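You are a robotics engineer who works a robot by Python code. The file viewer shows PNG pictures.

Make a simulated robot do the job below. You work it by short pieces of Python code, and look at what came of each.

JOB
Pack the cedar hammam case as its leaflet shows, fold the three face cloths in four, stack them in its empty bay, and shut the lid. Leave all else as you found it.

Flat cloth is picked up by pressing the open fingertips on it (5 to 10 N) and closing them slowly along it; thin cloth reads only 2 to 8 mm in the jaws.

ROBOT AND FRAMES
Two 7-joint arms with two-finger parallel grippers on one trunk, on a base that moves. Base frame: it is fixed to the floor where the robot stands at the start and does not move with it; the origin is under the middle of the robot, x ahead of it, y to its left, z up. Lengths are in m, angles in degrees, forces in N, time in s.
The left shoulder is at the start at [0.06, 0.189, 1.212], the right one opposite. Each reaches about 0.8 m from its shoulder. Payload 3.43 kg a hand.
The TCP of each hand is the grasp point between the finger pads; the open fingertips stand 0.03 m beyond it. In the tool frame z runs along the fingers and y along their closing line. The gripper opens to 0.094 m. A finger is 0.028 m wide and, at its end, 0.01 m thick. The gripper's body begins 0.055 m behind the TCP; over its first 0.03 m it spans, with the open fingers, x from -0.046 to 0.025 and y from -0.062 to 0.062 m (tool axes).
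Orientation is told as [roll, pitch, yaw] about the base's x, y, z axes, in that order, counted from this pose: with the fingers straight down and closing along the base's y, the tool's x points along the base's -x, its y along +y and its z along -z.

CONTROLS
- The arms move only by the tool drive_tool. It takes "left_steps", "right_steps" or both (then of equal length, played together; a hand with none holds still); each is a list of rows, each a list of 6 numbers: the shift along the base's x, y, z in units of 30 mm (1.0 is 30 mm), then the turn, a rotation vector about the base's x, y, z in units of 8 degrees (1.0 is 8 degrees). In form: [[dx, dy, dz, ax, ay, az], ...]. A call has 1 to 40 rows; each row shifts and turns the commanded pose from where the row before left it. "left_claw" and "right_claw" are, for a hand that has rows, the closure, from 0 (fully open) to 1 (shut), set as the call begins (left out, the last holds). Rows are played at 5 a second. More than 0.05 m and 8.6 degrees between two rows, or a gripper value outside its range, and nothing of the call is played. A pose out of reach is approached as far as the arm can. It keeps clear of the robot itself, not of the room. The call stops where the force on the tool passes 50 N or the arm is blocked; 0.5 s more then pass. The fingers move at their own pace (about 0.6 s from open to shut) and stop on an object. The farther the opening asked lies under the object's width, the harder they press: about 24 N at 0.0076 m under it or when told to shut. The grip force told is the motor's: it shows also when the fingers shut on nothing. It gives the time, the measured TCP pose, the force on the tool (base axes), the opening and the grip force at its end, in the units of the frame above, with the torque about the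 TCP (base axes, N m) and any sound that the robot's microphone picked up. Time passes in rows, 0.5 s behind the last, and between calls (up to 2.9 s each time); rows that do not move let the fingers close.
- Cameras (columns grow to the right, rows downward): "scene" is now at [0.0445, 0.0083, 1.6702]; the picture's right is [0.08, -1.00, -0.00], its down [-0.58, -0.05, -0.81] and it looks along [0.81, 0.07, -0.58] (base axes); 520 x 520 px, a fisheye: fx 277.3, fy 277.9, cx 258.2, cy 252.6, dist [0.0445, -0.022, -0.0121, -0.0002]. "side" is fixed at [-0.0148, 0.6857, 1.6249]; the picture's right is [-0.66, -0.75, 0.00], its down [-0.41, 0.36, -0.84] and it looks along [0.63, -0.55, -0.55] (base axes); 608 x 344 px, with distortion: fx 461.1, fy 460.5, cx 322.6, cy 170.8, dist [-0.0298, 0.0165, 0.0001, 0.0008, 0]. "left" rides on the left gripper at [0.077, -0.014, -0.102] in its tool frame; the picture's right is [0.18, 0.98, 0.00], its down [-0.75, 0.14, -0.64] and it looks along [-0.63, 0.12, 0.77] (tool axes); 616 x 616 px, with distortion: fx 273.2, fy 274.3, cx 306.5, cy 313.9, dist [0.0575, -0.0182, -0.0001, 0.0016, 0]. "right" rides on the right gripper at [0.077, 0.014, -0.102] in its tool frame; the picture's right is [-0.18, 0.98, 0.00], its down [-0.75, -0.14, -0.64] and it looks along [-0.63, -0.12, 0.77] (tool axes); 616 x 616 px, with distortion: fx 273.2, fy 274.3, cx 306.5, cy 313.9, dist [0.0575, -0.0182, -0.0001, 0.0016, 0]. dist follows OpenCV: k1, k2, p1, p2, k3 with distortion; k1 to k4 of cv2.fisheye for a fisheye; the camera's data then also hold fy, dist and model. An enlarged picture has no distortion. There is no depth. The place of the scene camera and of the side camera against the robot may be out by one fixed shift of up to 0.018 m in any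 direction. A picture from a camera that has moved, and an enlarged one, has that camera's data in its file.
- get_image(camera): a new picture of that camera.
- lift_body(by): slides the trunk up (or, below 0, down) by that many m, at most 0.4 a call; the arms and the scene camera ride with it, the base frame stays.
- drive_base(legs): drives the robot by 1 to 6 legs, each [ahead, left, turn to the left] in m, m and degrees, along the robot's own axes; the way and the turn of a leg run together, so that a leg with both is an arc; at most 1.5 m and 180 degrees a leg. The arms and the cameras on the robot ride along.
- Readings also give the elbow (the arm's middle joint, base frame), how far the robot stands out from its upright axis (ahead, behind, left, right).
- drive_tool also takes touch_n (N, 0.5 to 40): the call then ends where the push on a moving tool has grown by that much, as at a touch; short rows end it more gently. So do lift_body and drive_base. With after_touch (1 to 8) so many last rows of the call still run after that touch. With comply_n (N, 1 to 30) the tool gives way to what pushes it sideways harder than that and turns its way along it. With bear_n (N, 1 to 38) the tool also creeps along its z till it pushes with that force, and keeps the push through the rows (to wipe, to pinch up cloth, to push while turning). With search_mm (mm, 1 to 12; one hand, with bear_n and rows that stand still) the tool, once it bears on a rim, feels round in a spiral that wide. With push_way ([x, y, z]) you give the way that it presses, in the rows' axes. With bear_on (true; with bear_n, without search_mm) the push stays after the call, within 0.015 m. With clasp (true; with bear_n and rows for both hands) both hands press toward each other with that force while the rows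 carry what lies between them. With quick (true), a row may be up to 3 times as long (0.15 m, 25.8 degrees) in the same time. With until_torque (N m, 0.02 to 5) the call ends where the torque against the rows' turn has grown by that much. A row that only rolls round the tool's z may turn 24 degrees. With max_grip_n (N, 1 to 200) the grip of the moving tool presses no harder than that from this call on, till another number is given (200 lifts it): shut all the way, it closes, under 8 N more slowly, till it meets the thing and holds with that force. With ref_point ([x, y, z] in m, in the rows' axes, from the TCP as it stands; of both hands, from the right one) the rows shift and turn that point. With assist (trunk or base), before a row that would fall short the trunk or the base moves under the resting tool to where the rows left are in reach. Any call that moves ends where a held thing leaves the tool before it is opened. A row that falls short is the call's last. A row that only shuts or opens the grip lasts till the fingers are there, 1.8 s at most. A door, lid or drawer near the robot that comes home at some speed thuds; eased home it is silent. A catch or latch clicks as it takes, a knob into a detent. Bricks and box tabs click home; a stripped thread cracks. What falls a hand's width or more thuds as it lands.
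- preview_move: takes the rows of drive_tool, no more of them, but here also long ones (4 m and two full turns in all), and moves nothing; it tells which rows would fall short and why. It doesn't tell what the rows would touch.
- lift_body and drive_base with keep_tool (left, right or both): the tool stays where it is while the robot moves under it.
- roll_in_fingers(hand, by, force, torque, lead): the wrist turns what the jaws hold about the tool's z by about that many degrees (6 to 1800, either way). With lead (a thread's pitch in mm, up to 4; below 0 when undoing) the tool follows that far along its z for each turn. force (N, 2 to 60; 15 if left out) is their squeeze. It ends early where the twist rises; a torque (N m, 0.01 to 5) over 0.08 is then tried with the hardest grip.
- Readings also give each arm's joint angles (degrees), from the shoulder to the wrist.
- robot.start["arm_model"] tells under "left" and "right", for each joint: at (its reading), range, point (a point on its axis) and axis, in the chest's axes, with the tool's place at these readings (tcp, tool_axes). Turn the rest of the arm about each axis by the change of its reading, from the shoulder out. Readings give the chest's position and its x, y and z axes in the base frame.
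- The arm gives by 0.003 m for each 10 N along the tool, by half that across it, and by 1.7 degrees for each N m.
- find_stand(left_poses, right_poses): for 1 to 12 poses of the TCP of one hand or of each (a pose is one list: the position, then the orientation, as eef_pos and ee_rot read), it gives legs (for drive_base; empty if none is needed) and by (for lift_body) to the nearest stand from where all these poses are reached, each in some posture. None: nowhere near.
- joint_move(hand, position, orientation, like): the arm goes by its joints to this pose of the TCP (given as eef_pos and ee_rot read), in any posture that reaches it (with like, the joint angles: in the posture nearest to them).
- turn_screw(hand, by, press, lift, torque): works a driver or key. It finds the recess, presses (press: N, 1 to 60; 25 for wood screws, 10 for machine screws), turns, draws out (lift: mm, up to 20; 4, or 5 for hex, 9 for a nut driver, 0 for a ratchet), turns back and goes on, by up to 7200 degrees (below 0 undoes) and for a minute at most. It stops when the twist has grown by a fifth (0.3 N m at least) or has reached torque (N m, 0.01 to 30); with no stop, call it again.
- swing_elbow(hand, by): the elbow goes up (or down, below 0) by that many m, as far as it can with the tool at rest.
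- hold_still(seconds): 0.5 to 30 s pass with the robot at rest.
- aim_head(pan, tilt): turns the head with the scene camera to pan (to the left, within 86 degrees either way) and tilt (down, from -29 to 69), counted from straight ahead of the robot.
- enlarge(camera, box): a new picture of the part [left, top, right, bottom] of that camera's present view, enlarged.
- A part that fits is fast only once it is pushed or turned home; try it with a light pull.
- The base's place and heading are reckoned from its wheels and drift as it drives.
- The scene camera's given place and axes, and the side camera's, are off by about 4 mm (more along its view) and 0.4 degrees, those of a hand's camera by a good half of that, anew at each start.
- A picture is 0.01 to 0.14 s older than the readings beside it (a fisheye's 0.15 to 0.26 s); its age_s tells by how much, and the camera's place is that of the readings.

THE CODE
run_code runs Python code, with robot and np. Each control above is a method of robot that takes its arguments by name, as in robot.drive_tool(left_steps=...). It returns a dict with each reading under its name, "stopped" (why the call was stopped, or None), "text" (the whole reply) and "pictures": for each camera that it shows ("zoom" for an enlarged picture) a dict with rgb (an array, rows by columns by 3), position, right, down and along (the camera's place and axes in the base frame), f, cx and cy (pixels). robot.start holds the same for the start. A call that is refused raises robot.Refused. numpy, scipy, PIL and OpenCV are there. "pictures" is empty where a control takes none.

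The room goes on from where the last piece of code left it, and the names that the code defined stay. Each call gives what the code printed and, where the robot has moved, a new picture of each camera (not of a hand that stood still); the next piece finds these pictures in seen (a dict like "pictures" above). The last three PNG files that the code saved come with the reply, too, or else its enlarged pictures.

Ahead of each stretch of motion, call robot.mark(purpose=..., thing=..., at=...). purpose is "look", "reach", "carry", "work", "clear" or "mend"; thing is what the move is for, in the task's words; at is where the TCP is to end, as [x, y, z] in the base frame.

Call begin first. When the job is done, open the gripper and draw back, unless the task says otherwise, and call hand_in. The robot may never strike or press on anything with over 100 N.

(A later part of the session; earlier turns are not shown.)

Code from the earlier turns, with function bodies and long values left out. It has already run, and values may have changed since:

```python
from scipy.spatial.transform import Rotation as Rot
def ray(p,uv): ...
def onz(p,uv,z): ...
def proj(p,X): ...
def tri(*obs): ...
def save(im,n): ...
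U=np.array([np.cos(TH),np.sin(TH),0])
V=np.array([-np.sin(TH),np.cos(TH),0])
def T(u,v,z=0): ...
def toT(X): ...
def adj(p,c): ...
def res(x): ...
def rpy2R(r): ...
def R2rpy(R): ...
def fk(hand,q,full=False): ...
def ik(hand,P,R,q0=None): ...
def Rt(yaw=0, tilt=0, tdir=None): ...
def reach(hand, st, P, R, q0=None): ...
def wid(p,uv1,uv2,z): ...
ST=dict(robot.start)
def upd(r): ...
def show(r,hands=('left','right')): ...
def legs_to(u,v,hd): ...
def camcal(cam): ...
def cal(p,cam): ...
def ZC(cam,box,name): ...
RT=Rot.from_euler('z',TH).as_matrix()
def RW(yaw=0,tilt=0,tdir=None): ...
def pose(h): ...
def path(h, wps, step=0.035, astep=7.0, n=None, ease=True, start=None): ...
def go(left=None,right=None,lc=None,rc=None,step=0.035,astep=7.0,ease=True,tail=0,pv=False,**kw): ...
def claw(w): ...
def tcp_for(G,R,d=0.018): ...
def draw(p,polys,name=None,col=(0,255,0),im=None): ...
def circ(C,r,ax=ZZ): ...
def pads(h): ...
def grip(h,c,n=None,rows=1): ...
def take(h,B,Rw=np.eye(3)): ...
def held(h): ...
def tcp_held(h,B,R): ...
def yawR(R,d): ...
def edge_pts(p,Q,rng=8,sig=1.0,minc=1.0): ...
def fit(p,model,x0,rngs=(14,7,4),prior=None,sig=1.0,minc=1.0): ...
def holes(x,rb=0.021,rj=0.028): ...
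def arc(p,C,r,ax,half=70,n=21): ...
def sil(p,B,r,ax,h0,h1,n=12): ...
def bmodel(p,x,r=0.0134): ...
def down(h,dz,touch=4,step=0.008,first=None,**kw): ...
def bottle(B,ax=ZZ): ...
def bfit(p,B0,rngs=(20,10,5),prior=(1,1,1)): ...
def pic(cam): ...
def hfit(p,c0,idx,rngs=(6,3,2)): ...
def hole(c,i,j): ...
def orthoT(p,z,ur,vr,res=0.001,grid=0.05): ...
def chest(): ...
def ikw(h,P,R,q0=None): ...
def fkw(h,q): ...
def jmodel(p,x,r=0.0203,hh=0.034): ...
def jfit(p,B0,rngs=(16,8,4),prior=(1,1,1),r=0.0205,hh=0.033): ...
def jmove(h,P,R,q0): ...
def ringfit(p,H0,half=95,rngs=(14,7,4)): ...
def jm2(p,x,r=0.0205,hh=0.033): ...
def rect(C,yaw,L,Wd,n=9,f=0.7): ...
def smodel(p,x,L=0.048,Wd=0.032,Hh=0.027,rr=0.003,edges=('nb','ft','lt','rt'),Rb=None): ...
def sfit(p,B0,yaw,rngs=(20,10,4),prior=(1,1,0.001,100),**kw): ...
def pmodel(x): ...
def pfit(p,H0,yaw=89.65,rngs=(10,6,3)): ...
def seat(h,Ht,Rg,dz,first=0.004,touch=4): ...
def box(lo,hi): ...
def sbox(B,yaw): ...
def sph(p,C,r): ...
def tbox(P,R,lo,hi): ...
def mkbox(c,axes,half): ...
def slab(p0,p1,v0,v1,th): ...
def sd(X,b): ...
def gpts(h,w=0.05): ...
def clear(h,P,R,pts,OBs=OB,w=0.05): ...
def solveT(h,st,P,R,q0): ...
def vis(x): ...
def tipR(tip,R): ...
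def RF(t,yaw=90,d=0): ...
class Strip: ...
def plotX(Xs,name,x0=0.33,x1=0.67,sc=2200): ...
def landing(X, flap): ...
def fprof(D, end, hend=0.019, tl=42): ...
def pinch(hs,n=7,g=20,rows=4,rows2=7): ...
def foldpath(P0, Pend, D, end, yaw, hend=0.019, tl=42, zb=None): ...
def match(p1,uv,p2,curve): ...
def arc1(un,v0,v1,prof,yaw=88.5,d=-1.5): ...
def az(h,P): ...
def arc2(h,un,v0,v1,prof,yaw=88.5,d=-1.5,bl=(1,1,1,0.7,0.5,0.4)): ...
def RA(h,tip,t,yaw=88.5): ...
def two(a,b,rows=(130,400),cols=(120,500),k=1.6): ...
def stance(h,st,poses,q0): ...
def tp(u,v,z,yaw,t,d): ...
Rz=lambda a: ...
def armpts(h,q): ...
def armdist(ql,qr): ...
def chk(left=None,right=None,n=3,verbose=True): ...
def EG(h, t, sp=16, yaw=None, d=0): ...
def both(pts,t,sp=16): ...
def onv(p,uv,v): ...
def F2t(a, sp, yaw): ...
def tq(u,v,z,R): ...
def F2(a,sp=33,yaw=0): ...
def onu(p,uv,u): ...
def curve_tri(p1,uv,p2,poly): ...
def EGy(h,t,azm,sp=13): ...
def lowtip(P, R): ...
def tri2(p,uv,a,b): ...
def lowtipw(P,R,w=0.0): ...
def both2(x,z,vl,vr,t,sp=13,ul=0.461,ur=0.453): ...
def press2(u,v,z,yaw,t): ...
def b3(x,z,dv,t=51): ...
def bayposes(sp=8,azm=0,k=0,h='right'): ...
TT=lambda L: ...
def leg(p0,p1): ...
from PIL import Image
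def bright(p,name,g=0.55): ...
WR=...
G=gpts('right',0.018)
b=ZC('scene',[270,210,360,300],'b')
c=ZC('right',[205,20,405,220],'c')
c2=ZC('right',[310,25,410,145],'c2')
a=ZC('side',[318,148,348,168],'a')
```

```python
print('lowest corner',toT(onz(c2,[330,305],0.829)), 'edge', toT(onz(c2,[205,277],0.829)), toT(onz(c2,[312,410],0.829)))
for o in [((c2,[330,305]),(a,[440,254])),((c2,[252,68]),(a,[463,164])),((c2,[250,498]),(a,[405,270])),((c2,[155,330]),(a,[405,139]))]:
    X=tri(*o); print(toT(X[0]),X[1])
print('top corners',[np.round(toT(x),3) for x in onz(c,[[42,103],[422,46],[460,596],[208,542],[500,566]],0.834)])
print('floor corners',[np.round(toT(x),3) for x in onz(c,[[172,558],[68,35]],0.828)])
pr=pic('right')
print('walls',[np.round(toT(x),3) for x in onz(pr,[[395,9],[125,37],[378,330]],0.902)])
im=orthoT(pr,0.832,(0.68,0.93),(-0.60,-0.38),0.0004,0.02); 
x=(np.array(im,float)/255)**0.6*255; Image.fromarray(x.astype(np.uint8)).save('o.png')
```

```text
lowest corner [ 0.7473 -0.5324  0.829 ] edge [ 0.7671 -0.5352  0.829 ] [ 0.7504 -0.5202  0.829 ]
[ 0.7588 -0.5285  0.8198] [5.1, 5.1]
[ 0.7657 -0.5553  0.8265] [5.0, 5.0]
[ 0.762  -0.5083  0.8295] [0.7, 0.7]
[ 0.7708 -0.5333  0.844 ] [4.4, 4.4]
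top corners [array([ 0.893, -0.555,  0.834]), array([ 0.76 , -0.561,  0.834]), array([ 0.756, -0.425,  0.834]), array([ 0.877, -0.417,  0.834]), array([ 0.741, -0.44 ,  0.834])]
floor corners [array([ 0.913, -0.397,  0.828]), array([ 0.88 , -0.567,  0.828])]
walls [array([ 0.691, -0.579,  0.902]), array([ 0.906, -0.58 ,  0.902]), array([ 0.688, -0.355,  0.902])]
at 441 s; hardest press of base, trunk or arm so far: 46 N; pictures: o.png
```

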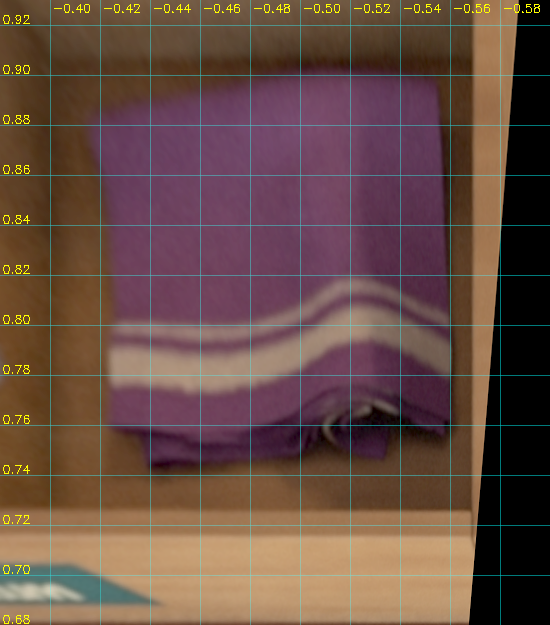

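```python
def trace(h,W,n=4):
    cur=pose(h); q=ST[h+'_joint angles']
    for P,R in W:
        rv=Rot.from_matrix(R@cur[1].T).as_rotvec()
        for k in range(1,n+1):
            f=k/n; q,e=ikw(h,cur[0]+(P-cur[0])*f,Rot.from_rotvec(rv*f).as_matrix()@cur[1],q)
        print(np.round(q).astype(int).tolist(),round(e,3)); cur=(P,R)
for sp in (0,4):
    R1=EG('right',0.01,sp)
    WR=[tipR(T(0.735,-0.515,0.93),EG('right',18,8)),tipR(T(0.747,-0.524,0.86),R1),tipR(T(0.747,-0.524,0.83),R1),tipR(T(0.747,-0.554,0.83),R1)]
    trace('right',WR); go(right=WR,pv=True)
```

```text
[12, 60, 1, 99, -104, -12, 3] 0.002
[11, 82, -12, 82, -162, -25, 64] 25.096
[11, 87, -12, 78, -162, -24, 64] 24.607
[14, 88, -12, 76, -162, -25, 61] 25.414
9 right hand would fall short: row 6, 7 (row 6: joint 5 at its end (1 is at the shoulder); short by 0.022 m and 6.0 degrees; another posture of the arm reaches the last pose; with assist the robot looks for a place from which the rows are in reach)
[12, 60, 1, 99, -104, -12, 3] 0.002
[11, 83, -12, 79, -162, -30, 64] 15.744
[11, 88, -12, 74, -162, -29, 64] 15.358
[15, 89, -12, 73, -162, -30, 61] 16.649
9 right hand would fall short: row 6, 7 (row 6: joint 5 at its end (1 is at the shoulder); short by 0.012 m and 3.0 degrees; another posture of the arm reaches the last pose; with assist the robot looks for a place from which the rows are in reach)
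at 441 s; hardest press of base, trunk or arm so far: 46 N; pictures: scene, side
```

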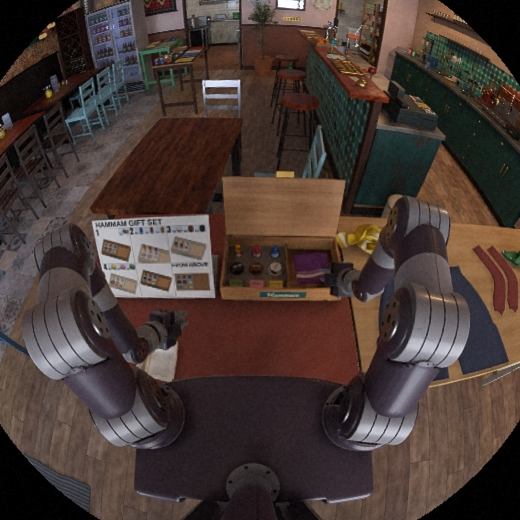

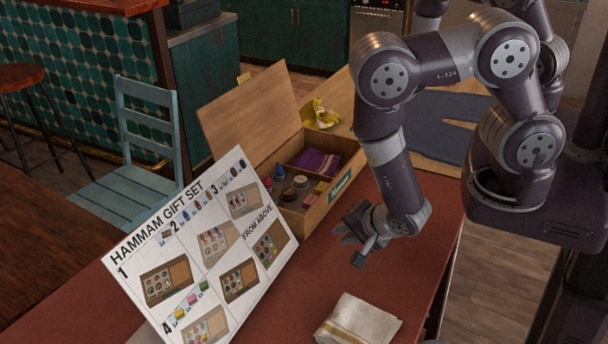

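```python
R1=EG('right',0.01,0)
for P,R in [tipR(T(0.747,-0.524,0.93),R1),tipR(T(0.747,-0.524,0.83),R1),tipR(T(0.747,-0.554,0.83),R1)]:
    q,e=ikw('right',P,R,[12,65,10,85,0,25,-95]); print(np.round(q),e)
```

```text
[  8.  66.   3.  75.   0.  36. -97.] 0.0001193548922576383
[  8.  82.   3.  63.   0.  33. -97.] 0.00022568126684839173
[  11.   83.    2.   61.    0.   34. -100.] 0.00025467633492788616
at 441 s; hardest press of base, trunk or arm so far: 46 N; pictures: none, as the robot has not moved
```

```python
Pt,Rt_=tipR(T(0.745,-0.524,0.925),R1)
qt,e=ikw('right',Pt,Rt_,[12,65,10,85,0,25,-95]); qa=np.array(ST['right_joint angles'])
for f in np.linspace(0,1,7):
    o=fkw('right',qa+(qt-qa)*f); P,R=o[0],o[1]
    X=toT(P)+gpts('right',0.016)[:,:3]@(RT.T@R).T
    print(np.round(toT(P+0.03*R[:,2]),3),np.round(X[:,2].min(),3))
```

```text
[ 0.699 -0.496  0.971] 0.966
[ 0.72  -0.527  0.953] 0.954
[ 0.734 -0.55   0.94 ] 0.944
[ 0.742 -0.562  0.931] 0.938
[ 0.746 -0.561  0.925] 0.936
[ 0.747 -0.548  0.923] 0.937
[ 0.745 -0.524  0.925] 0.943
at 441 s; hardest press of base, trunk or arm so far: 46 N; pictures: none, as the robot has not moved
```

```python
Pt,Rt_=tipR(T(0.745,-0.524,0.955),R1)
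robot.mark(purpose='mend',thing='rucked corner of the purple face cloth',at=[float(a) for a in tipR(T(0.747,-0.524,0.83),R1)[0]])
r=jmove('right',Pt,Rt_,[12,65,10,85,0,25,-95])
r=go(right=[tipR(T(0.745,-0.524,0.865),R1)],rc=1.0,step=0.03)
c=ZC('right',[220,150,400,330],'c'); bright(c,'c',0.55)
a=ZC('side',[305,140,355,175],'a'); bright(a,'a',0.55)
```

```text
ik [  7.6963  61.9923   2.7883  77.3159   0.0299  37.8525 -96.9189] 0.00010487648747469963
t=443.5 stop=None
 right T[ 0.745  -0.5239  0.9856] rot[0.0, -0.1, 112.2] F[-0.4, -0.6, 0.5] w=0.0156 g=0.2 q[7.8, 58.8, 9.6, 73.4, 0.2, 38.2, -97.1]
 base [0.2823, -0.1848, 23.1] chest [0.2856, -0.1826, 1.2742]
t=444.9 stop=None
 right T[ 0.7449 -0.5242  0.8941] rot[0.0, -0.1, 112.2] F[-0.6, -0.9, -0.1] w=0.0000 g=18.5 q[7.8, 72.4, 10.5, 63.7, 0.3, 33.3, -97.2]
 base [0.2823, -0.1848, 23.1] chest [0.2858, -0.1826, 1.2742]
at 445 s; hardest press of base, trunk or arm so far: 46 N; pictures: scene, right, side, c.png, a.png
```

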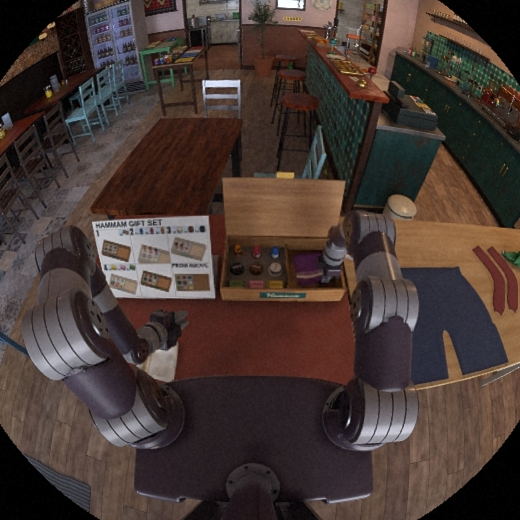

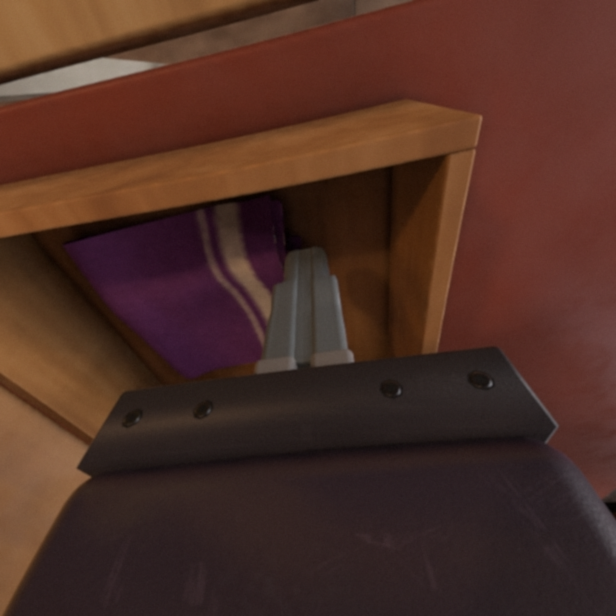

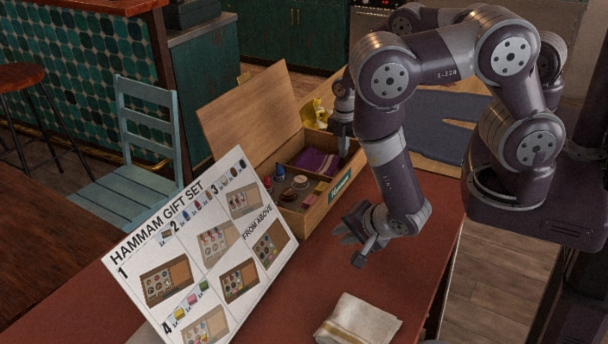

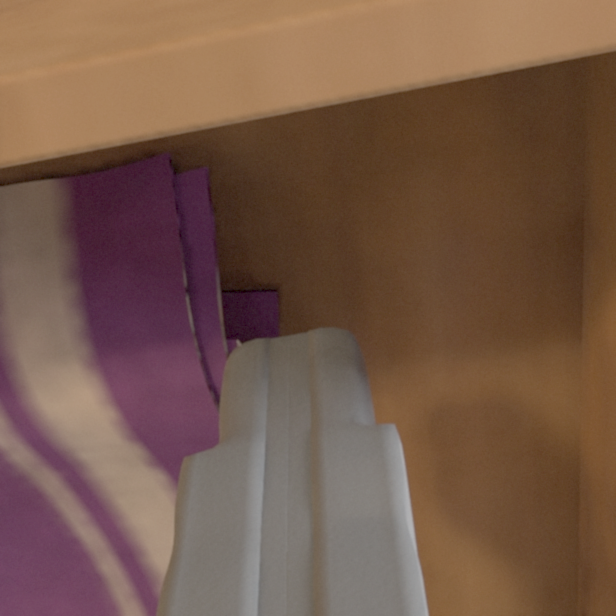

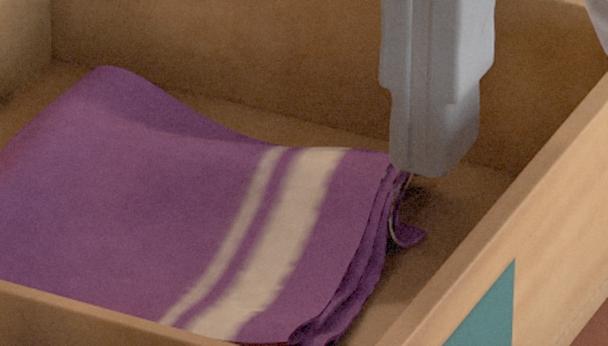

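```python
c3=c
for o in [((c2,[330,305]),(c3,[278,292])),((c2,[252,68]),(c3,[208,168])),((c2,[220,35]),(c3,[169,155]))]:
    X=tri(*o); print(toT(X[0]),X[1])
print(toT(onz(c3,[278,292],0.829)),toT(onz(c3,[222,291],0.829)),'2nd layer edge at hump',toT(onz(c3,[225,330],0.848)),toT(onz(c3,[225,330],0.842)))
P,R=pose('right'); print('tip px',proj(c3,P+0.03*R[:,2]),proj(c3,P+0.03*R[:,2]+0.011*R[:,0]+0.01*U),proj(c3,P+0.03*R[:,2]+0.011*R[:,0]-0.01*U))
```

```text
[ 0.7472 -0.5314  0.8303] [1.4, 1.4]
[ 0.7539 -0.5569  0.8362] [1.0, 1.0]
[ 0.7601 -0.5594  0.8334] [1.1, 1.1]
[ 0.7477 -0.5293  0.829 ] [ 0.7579 -0.5315  0.829 ] 2nd layer edge at hump [ 0.756  -0.5328  0.848 ] [ 0.757  -0.5299  0.842 ]
tip px [[297.9007 412.7327]] [[222.0069 363.0739]] [[349.0544 341.6698]]
at 445 s; hardest press of base, trunk or arm so far: 46 N; pictures: none, as the robot has not moved
```

```python
r=go(right=[tipR(T(0.7465,-0.530,0.834),R1)],step=0.015,touch_n=4)
r=upd(robot.drive_tool(right_steps=[[0]*6]*4,bear_n=4,push_way=[0,0,-1])); show(r,['right'])
c=ZC('right',[220,150,400,330],'c'); bright(c,'c',0.55)
a=ZC('side',[305,140,355,175],'a'); bright(a,'a',0.55)
```

```text
t=446.6 stop=None
 right T[ 0.7466 -0.5295  0.8637] rot[0.1, 0.4, 112.2] F[-0.3, -0.4, 0.6] w=0.0000 g=19.1 q[8.2, 78.4, 9.7, 58.6, -0.6, 33.3, -96.8]
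 base [0.2823, -0.1848, 23.1] chest [0.2857, -0.1827, 1.2742]
t=447.6 stop=None
 right T[ 0.746  -0.5301  0.8606] rot[0.0, 0.4, 112.2] F[-0.5, -1.4, 3.5] w=0.0000 g=18.9 q[8.2, 79.1, 9.6, 58.0, -0.7, 33.2, -96.9]
 base [0.2823, -0.1848, 23.1] chest [0.2851, -0.1826, 1.2742]
  ! left_mean force: [-0.68, -0.04, 0.87]
  ! right_mean force: [-0.46, -0.91, 1.25]
at 448 s; hardest press of base, trunk or arm so far: 46 N; pictures: scene, right, side, c.png, a.png
```

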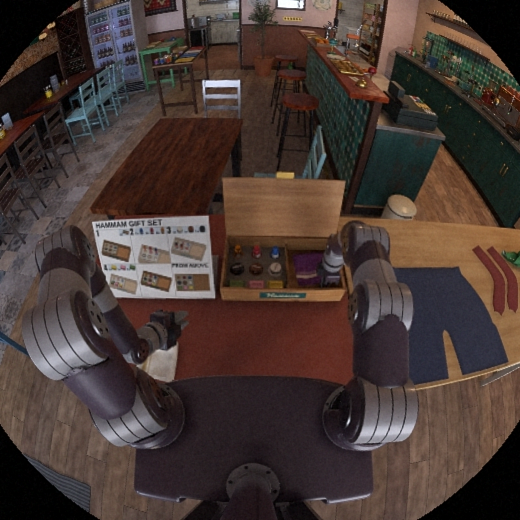

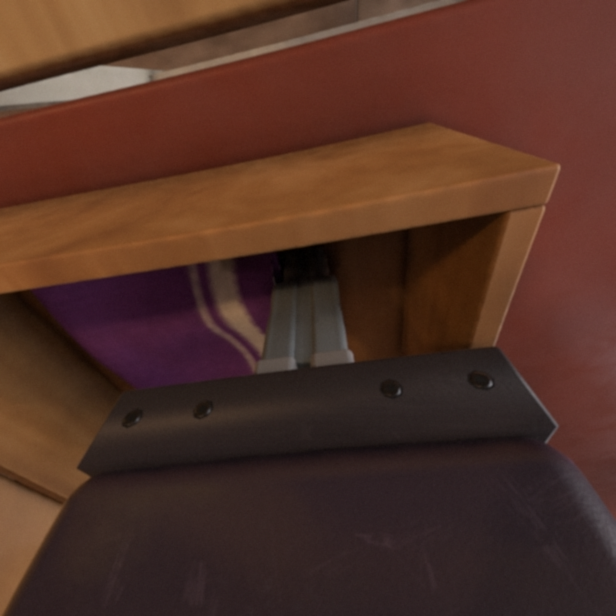

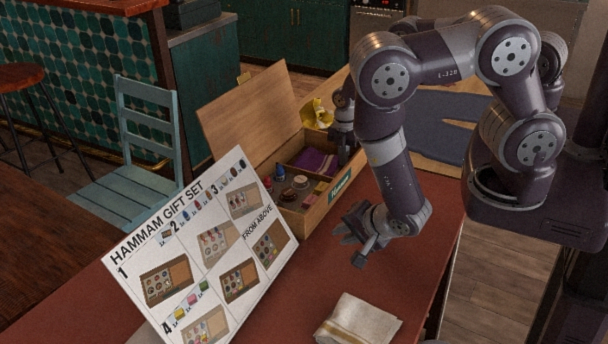

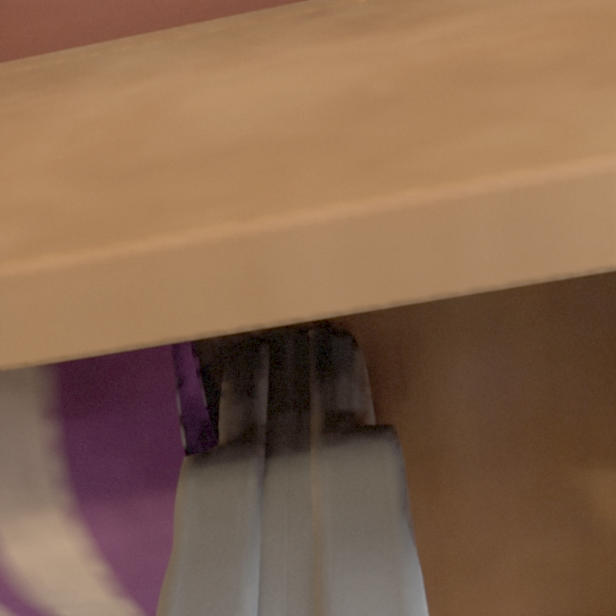

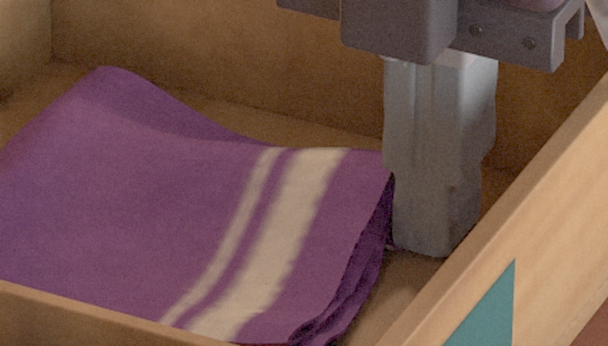

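```python
P,R=pose('right')
robot.mark(purpose='mend',thing='rucked corner of the purple face cloth',at=[float(a) for a in P-0.028*V-0.002*U])
r=go(right=[(P-0.028*V-0.002*U,R)],step=0.007,bear_n=4,push_way=[0,0,-1])
a=ZC('side',[305,140,355,175],'a'); bright(a,'a',0.55)
b=ZC('scene',[280,235,350,305],'b'); bright(b,'b',0.6)
```

```text
t=449.1 stop=None
 right T[ 0.7447 -0.5565  0.8605] rot[0.0, 0.2, 112.2] F[-1.6, 1.2, 3.3] w=0.0000 g=19.0 q[11.4, 79.6, 9.3, 57.2, -0.2, 33.8, -100.5]
 base [0.2823, -0.1847, 23.1] chest [0.2854, -0.1823, 1.2741]
at 449 s; hardest press of base, trunk or arm so far: 46 N; pictures: scene, right, side, a.png, b.png
```

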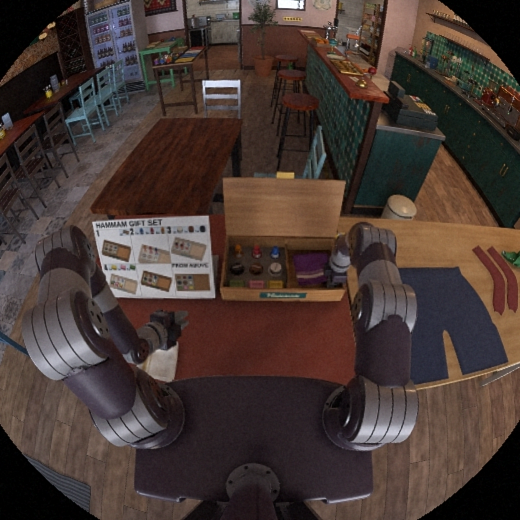

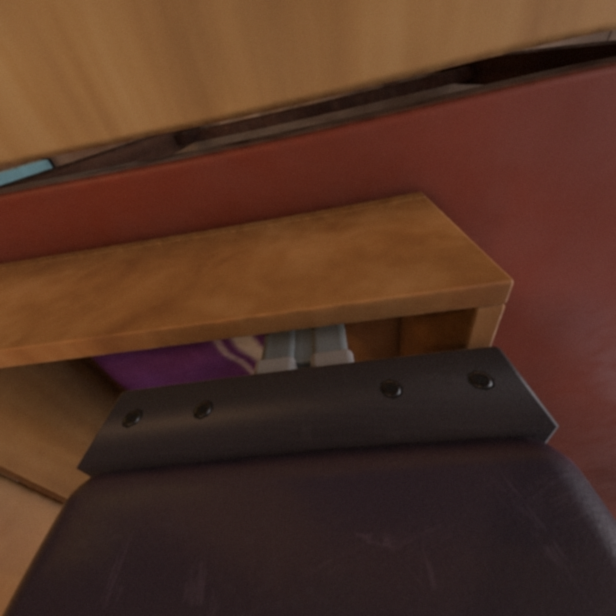

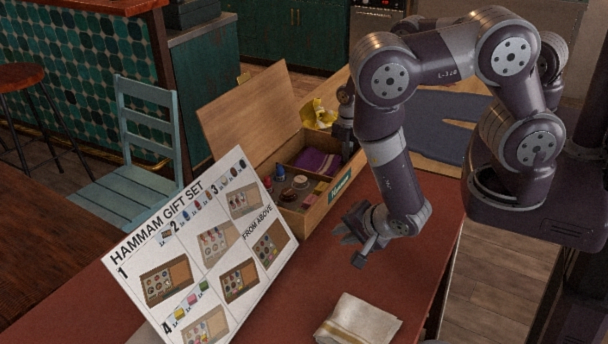

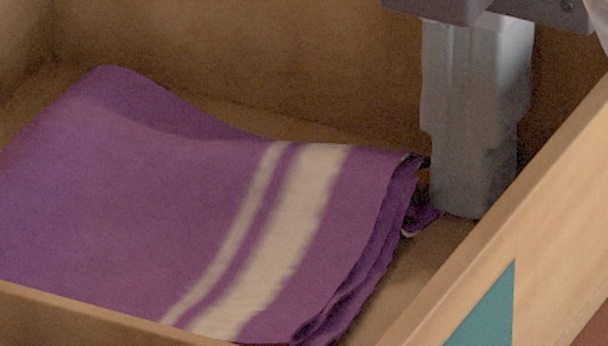

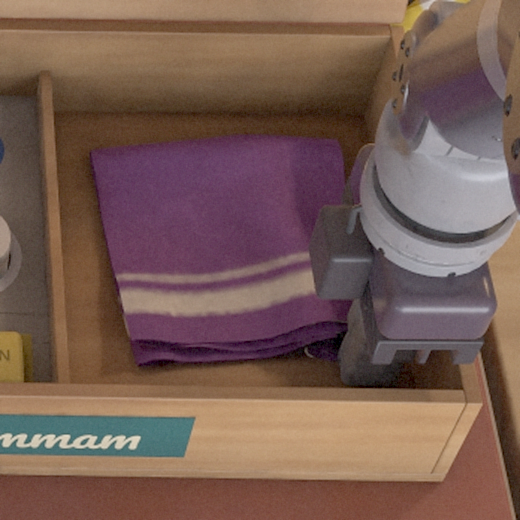

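```python
a=ZC('side',[328,150,352,170],'a'); bright(a,'a',0.5)
b=ZC('scene',[308,268,338,292],'b'); bright(b,'b',0.5)
```

```text
at 449 s; hardest press of base, trunk or arm so far: 46 N; pictures: a.png, b.png
```

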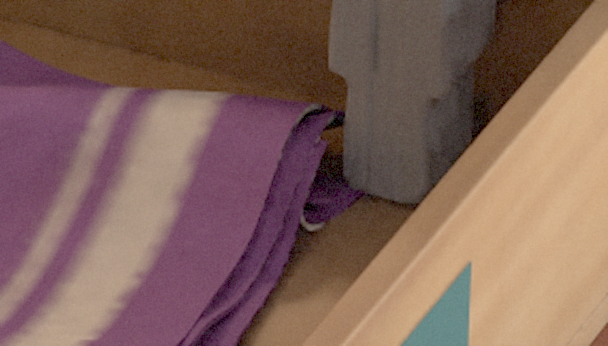

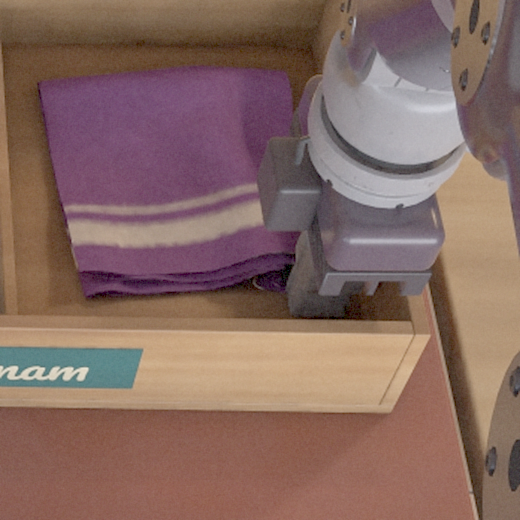

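```python
WR=[tipR(T(0.742,-0.555,0.86),R1),tipR(T(0.725,-0.535,0.935),R1),tipR(T(0.68,-0.51,0.96),R1)]
robot.mark(purpose='clear',thing='purple face cloth',at=[float(a) for a in WR[-1][0]])
r=go(right=WR,step=0.025)
a=ZC('side',[290,135,350,180],'a'); bright(a,'a',0.55)
b=ZC('scene',[280,235,350,305],'b'); bright(b,'b',0.6)
c=ZC('right',[70,170,290,390],'c'); bright(c,'c',0.55)
```

```text
t=451.1 stop=None
 right T[ 0.6793 -0.5106  0.9889] rot[-0.1, 0.3, 112.2] F[-0.4, -0.4, 0.3] w=0.0000 g=18.8 q[6.9, 46.0, 18.6, 89.0, -0.5, 26.3, -95.6]
 base [0.2823, -0.1848, 23.1] chest [0.2853, -0.1824, 1.2741]
at 451 s; hardest press of base, trunk or arm so far: 46 N; pictures: scene, right, side, a.png, b.png, c.png
```

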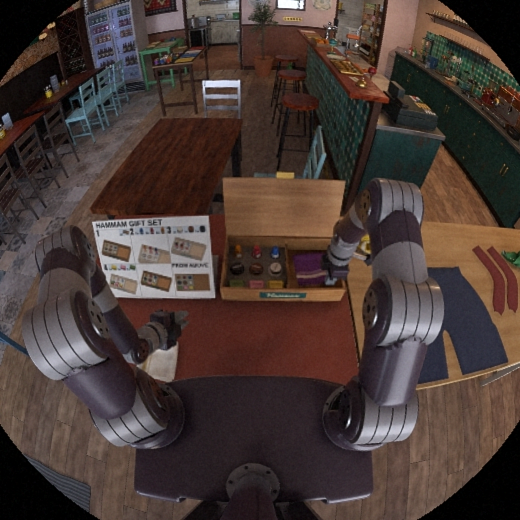

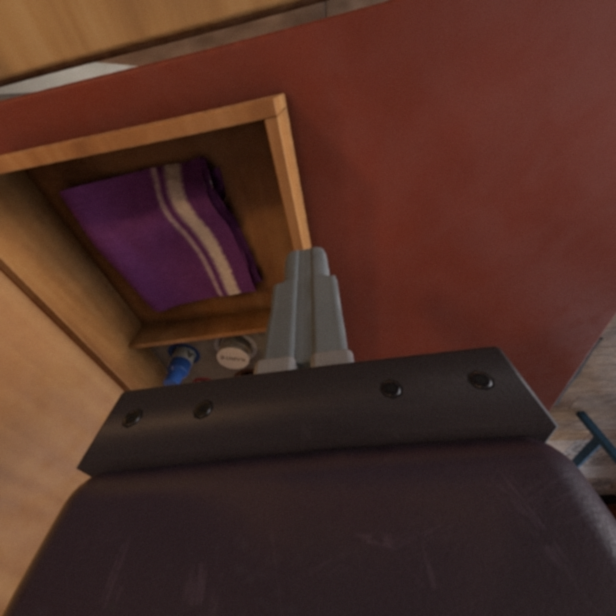

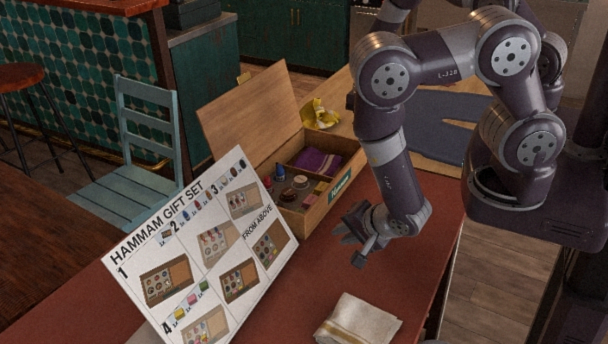

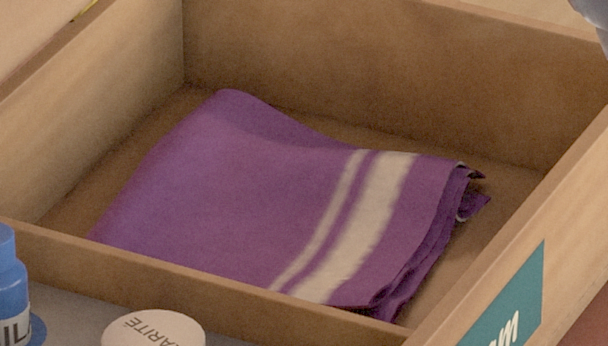

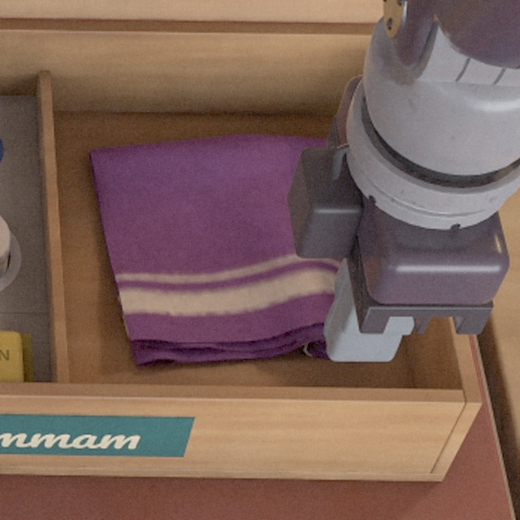

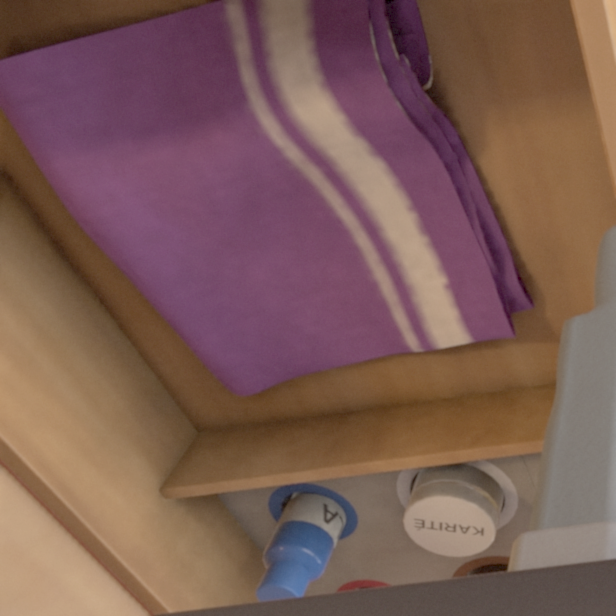

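```python
c=ZC('right',[165,140,265,240],'c'); bright(c,'c',0.5)
pr=pic('right')
im=orthoT(pr,0.832,(0.68,0.93),(-0.60,-0.38),0.0004,0.02); 
x=(np.array(im,float)/255)**0.6*255; Image.fromarray(x.astype(np.uint8)).save('o.png')
```

```text
at 451 s; hardest press of base, trunk or arm so far: 46 N; pictures: c.png, o.png
```

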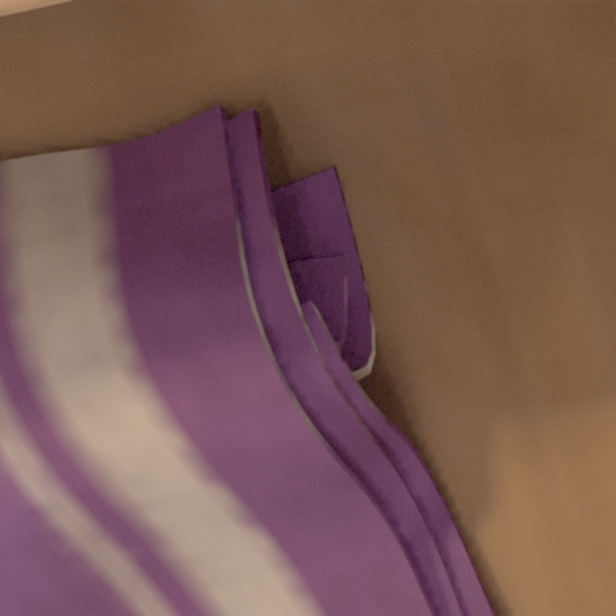

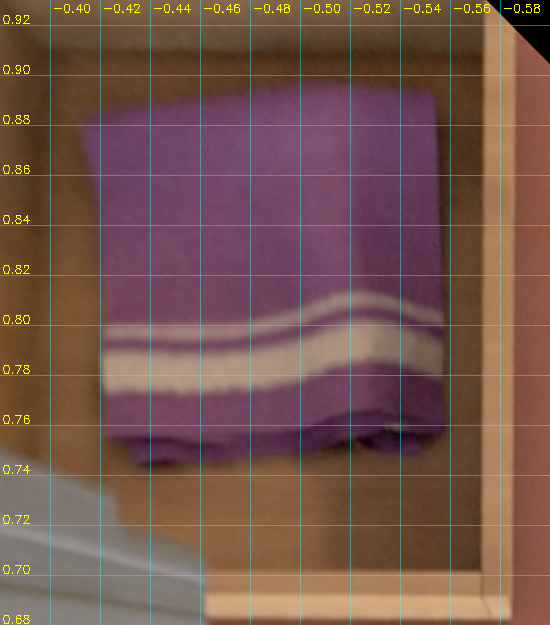

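```python
print(toT(onz(c,[335,168],0.829)),toT(onz(c,[345,256],0.832)),toT(onz(c,[368,370],0.832)),toT(onz(c,[280,260],0.845)), toT(onz(pr,[265,120],0.902)))
```

```text
[ 0.7483 -0.5472  0.829 ] [ 0.7503 -0.5368  0.832 ] [ 0.7529 -0.5213  0.832 ] [ 0.7548 -0.5405  0.845 ] [ 0.6908 -0.5765  0.902 ]
at 451 s; hardest press of base, trunk or arm so far: 46 N; pictures: none, as the robot has not moved
```

```python
WR=[tipR(T(0.73,-0.532,0.925),R1),tipR(T(0.7445,-0.537,0.87),R1),tipR(T(0.7465,-0.538,0.835),R1)]
robot.mark(purpose='mend',thing='rucked corner of the purple face cloth',at=[float(a) for a in tipR(T(0.7455,-0.559,0.831),R1)[0]])
r=go(right=WR,step=0.022)
r=upd(robot.drive_tool(right_steps=[[0]*6]*4,bear_n=4,push_way=[0,0,-1])); show(r,['right'])
P,R=pose('right')
r=go(right=[(P-0.0215*V-0.001*U,R)],step=0.006,bear_n=4,push_way=[0,0,-1],tail=2)
a=ZC('side',[305,140,355,175],'a'); bright(a,'a',0.55)
b=ZC('scene',[280,235,350,305],'b'); bright(b,'b',0.6)
```

```text
t=453.3 stop=None
 right T[ 0.747  -0.5388  0.865 ] rot[0.3, -0.3, 112.3] F[-0.7, -0.8, 0.9] w=0.0000 g=18.6 q[9.5, 78.2, 10.6, 56.9, 0.5, 34.5, -99.2]
 base [0.2823, -0.1848, 23.1] chest [0.2858, -0.1828, 1.2741]
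t=454.2 stop=None
 right T[ 0.7474 -0.5389  0.8638] rot[0.2, -0.3, 112.3] F[-0.8, -1.1, 3.6] w=0.0000 g=18.4 q[9.5, 78.6, 10.6, 56.5, 0.6, 34.5, -99.3]
 base [0.2823, -0.1848, 23.1] chest [0.2853, -0.1829, 1.2743]
  ! left_mean force: [-0.66, 0.03, 0.63]
  ! right_mean force: [-0.84, -1.13, 2.7]
t=455.8 stop=None
 right T[ 0.7453 -0.5598  0.8603] rot[0.2, -0.4, 112.3] F[-1.8, -0.4, 4.7] w=0.0000 g=19.3 q[12.0, 79.8, 10.1, 55.2, 0.7, 35.1, -101.9]
 base [0.2823, -0.1848, 23.1] chest [0.285, -0.1828, 1.2743]
  ! left_mean force: [-0.7, 0.03, 0.61]
  ! right_mean force: [-1.2, -0.16, 3.58]
at 456 s; hardest press of base, trunk or arm so far: 46 N; pictures: scene, right, side, a.png, b.png
```

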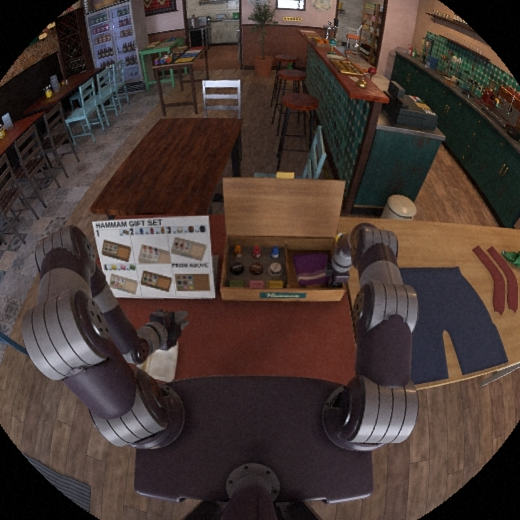

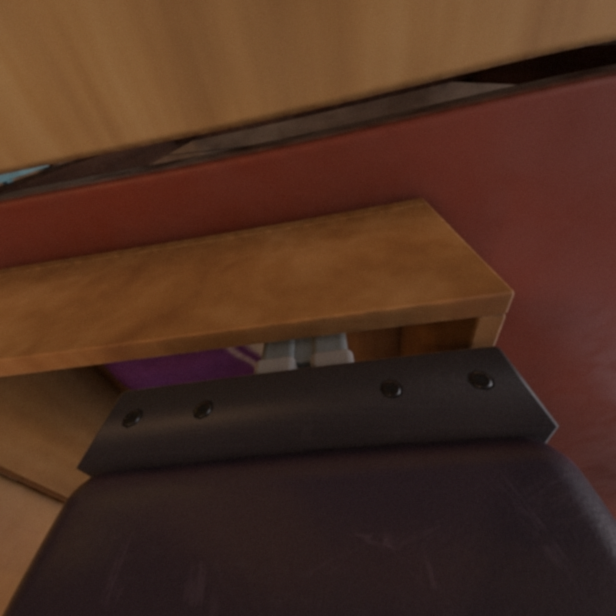

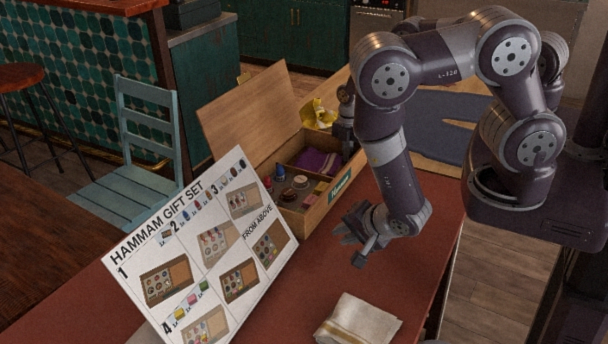

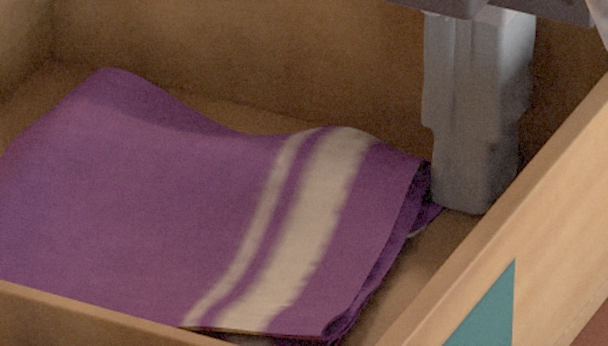

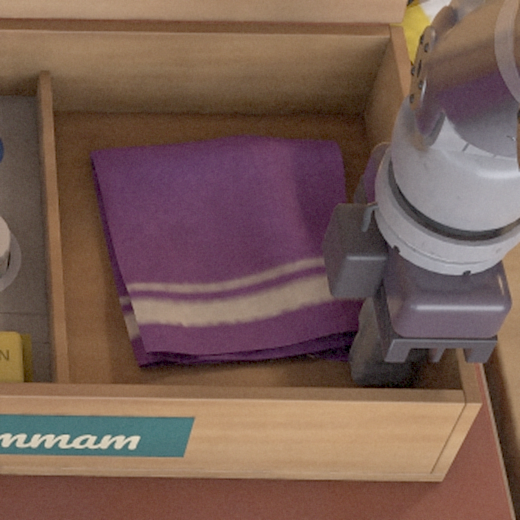

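```python
WR=[tipR(T(0.742,-0.557,0.86),R1),tipR(T(0.725,-0.535,0.935),R1),tipR(T(0.68,-0.51,0.96),R1)]
robot.mark(purpose='clear',thing='purple face cloth',at=[float(a) for a in WR[-1][0]])
r=go(right=WR,step=0.025)
a=ZC('side',[290,135,350,180],'a'); bright(a,'a',0.55)
c=ZC('right',[150,130,290,300],'c'); bright(c,'c',0.5)
pr=pic('right')
im=orthoT(pr,0.832,(0.68,0.93),(-0.60,-0.38),0.0004,0.02); 
x=(np.array(im,float)/255)**0.6*255; Image.fromarray(x.astype(np.uint8)).save('o.png')
```

```text
t=457.9 stop=None
 right T[ 0.6796 -0.5101  0.9888] rot[-0.3, 0.2, 112.3] F[-0.3, -0.8, 0.5] w=0.0000 g=19.2 q[6.8, 45.1, 20.3, 87.9, -0.2, 26.3, -95.9]
 base [0.2823, -0.1848, 23.1] chest [0.2854, -0.1828, 1.2742]
at 458 s; hardest press of base, trunk or arm so far: 46 N; pictures: scene, right, side, a.png, c.png, o.png
```

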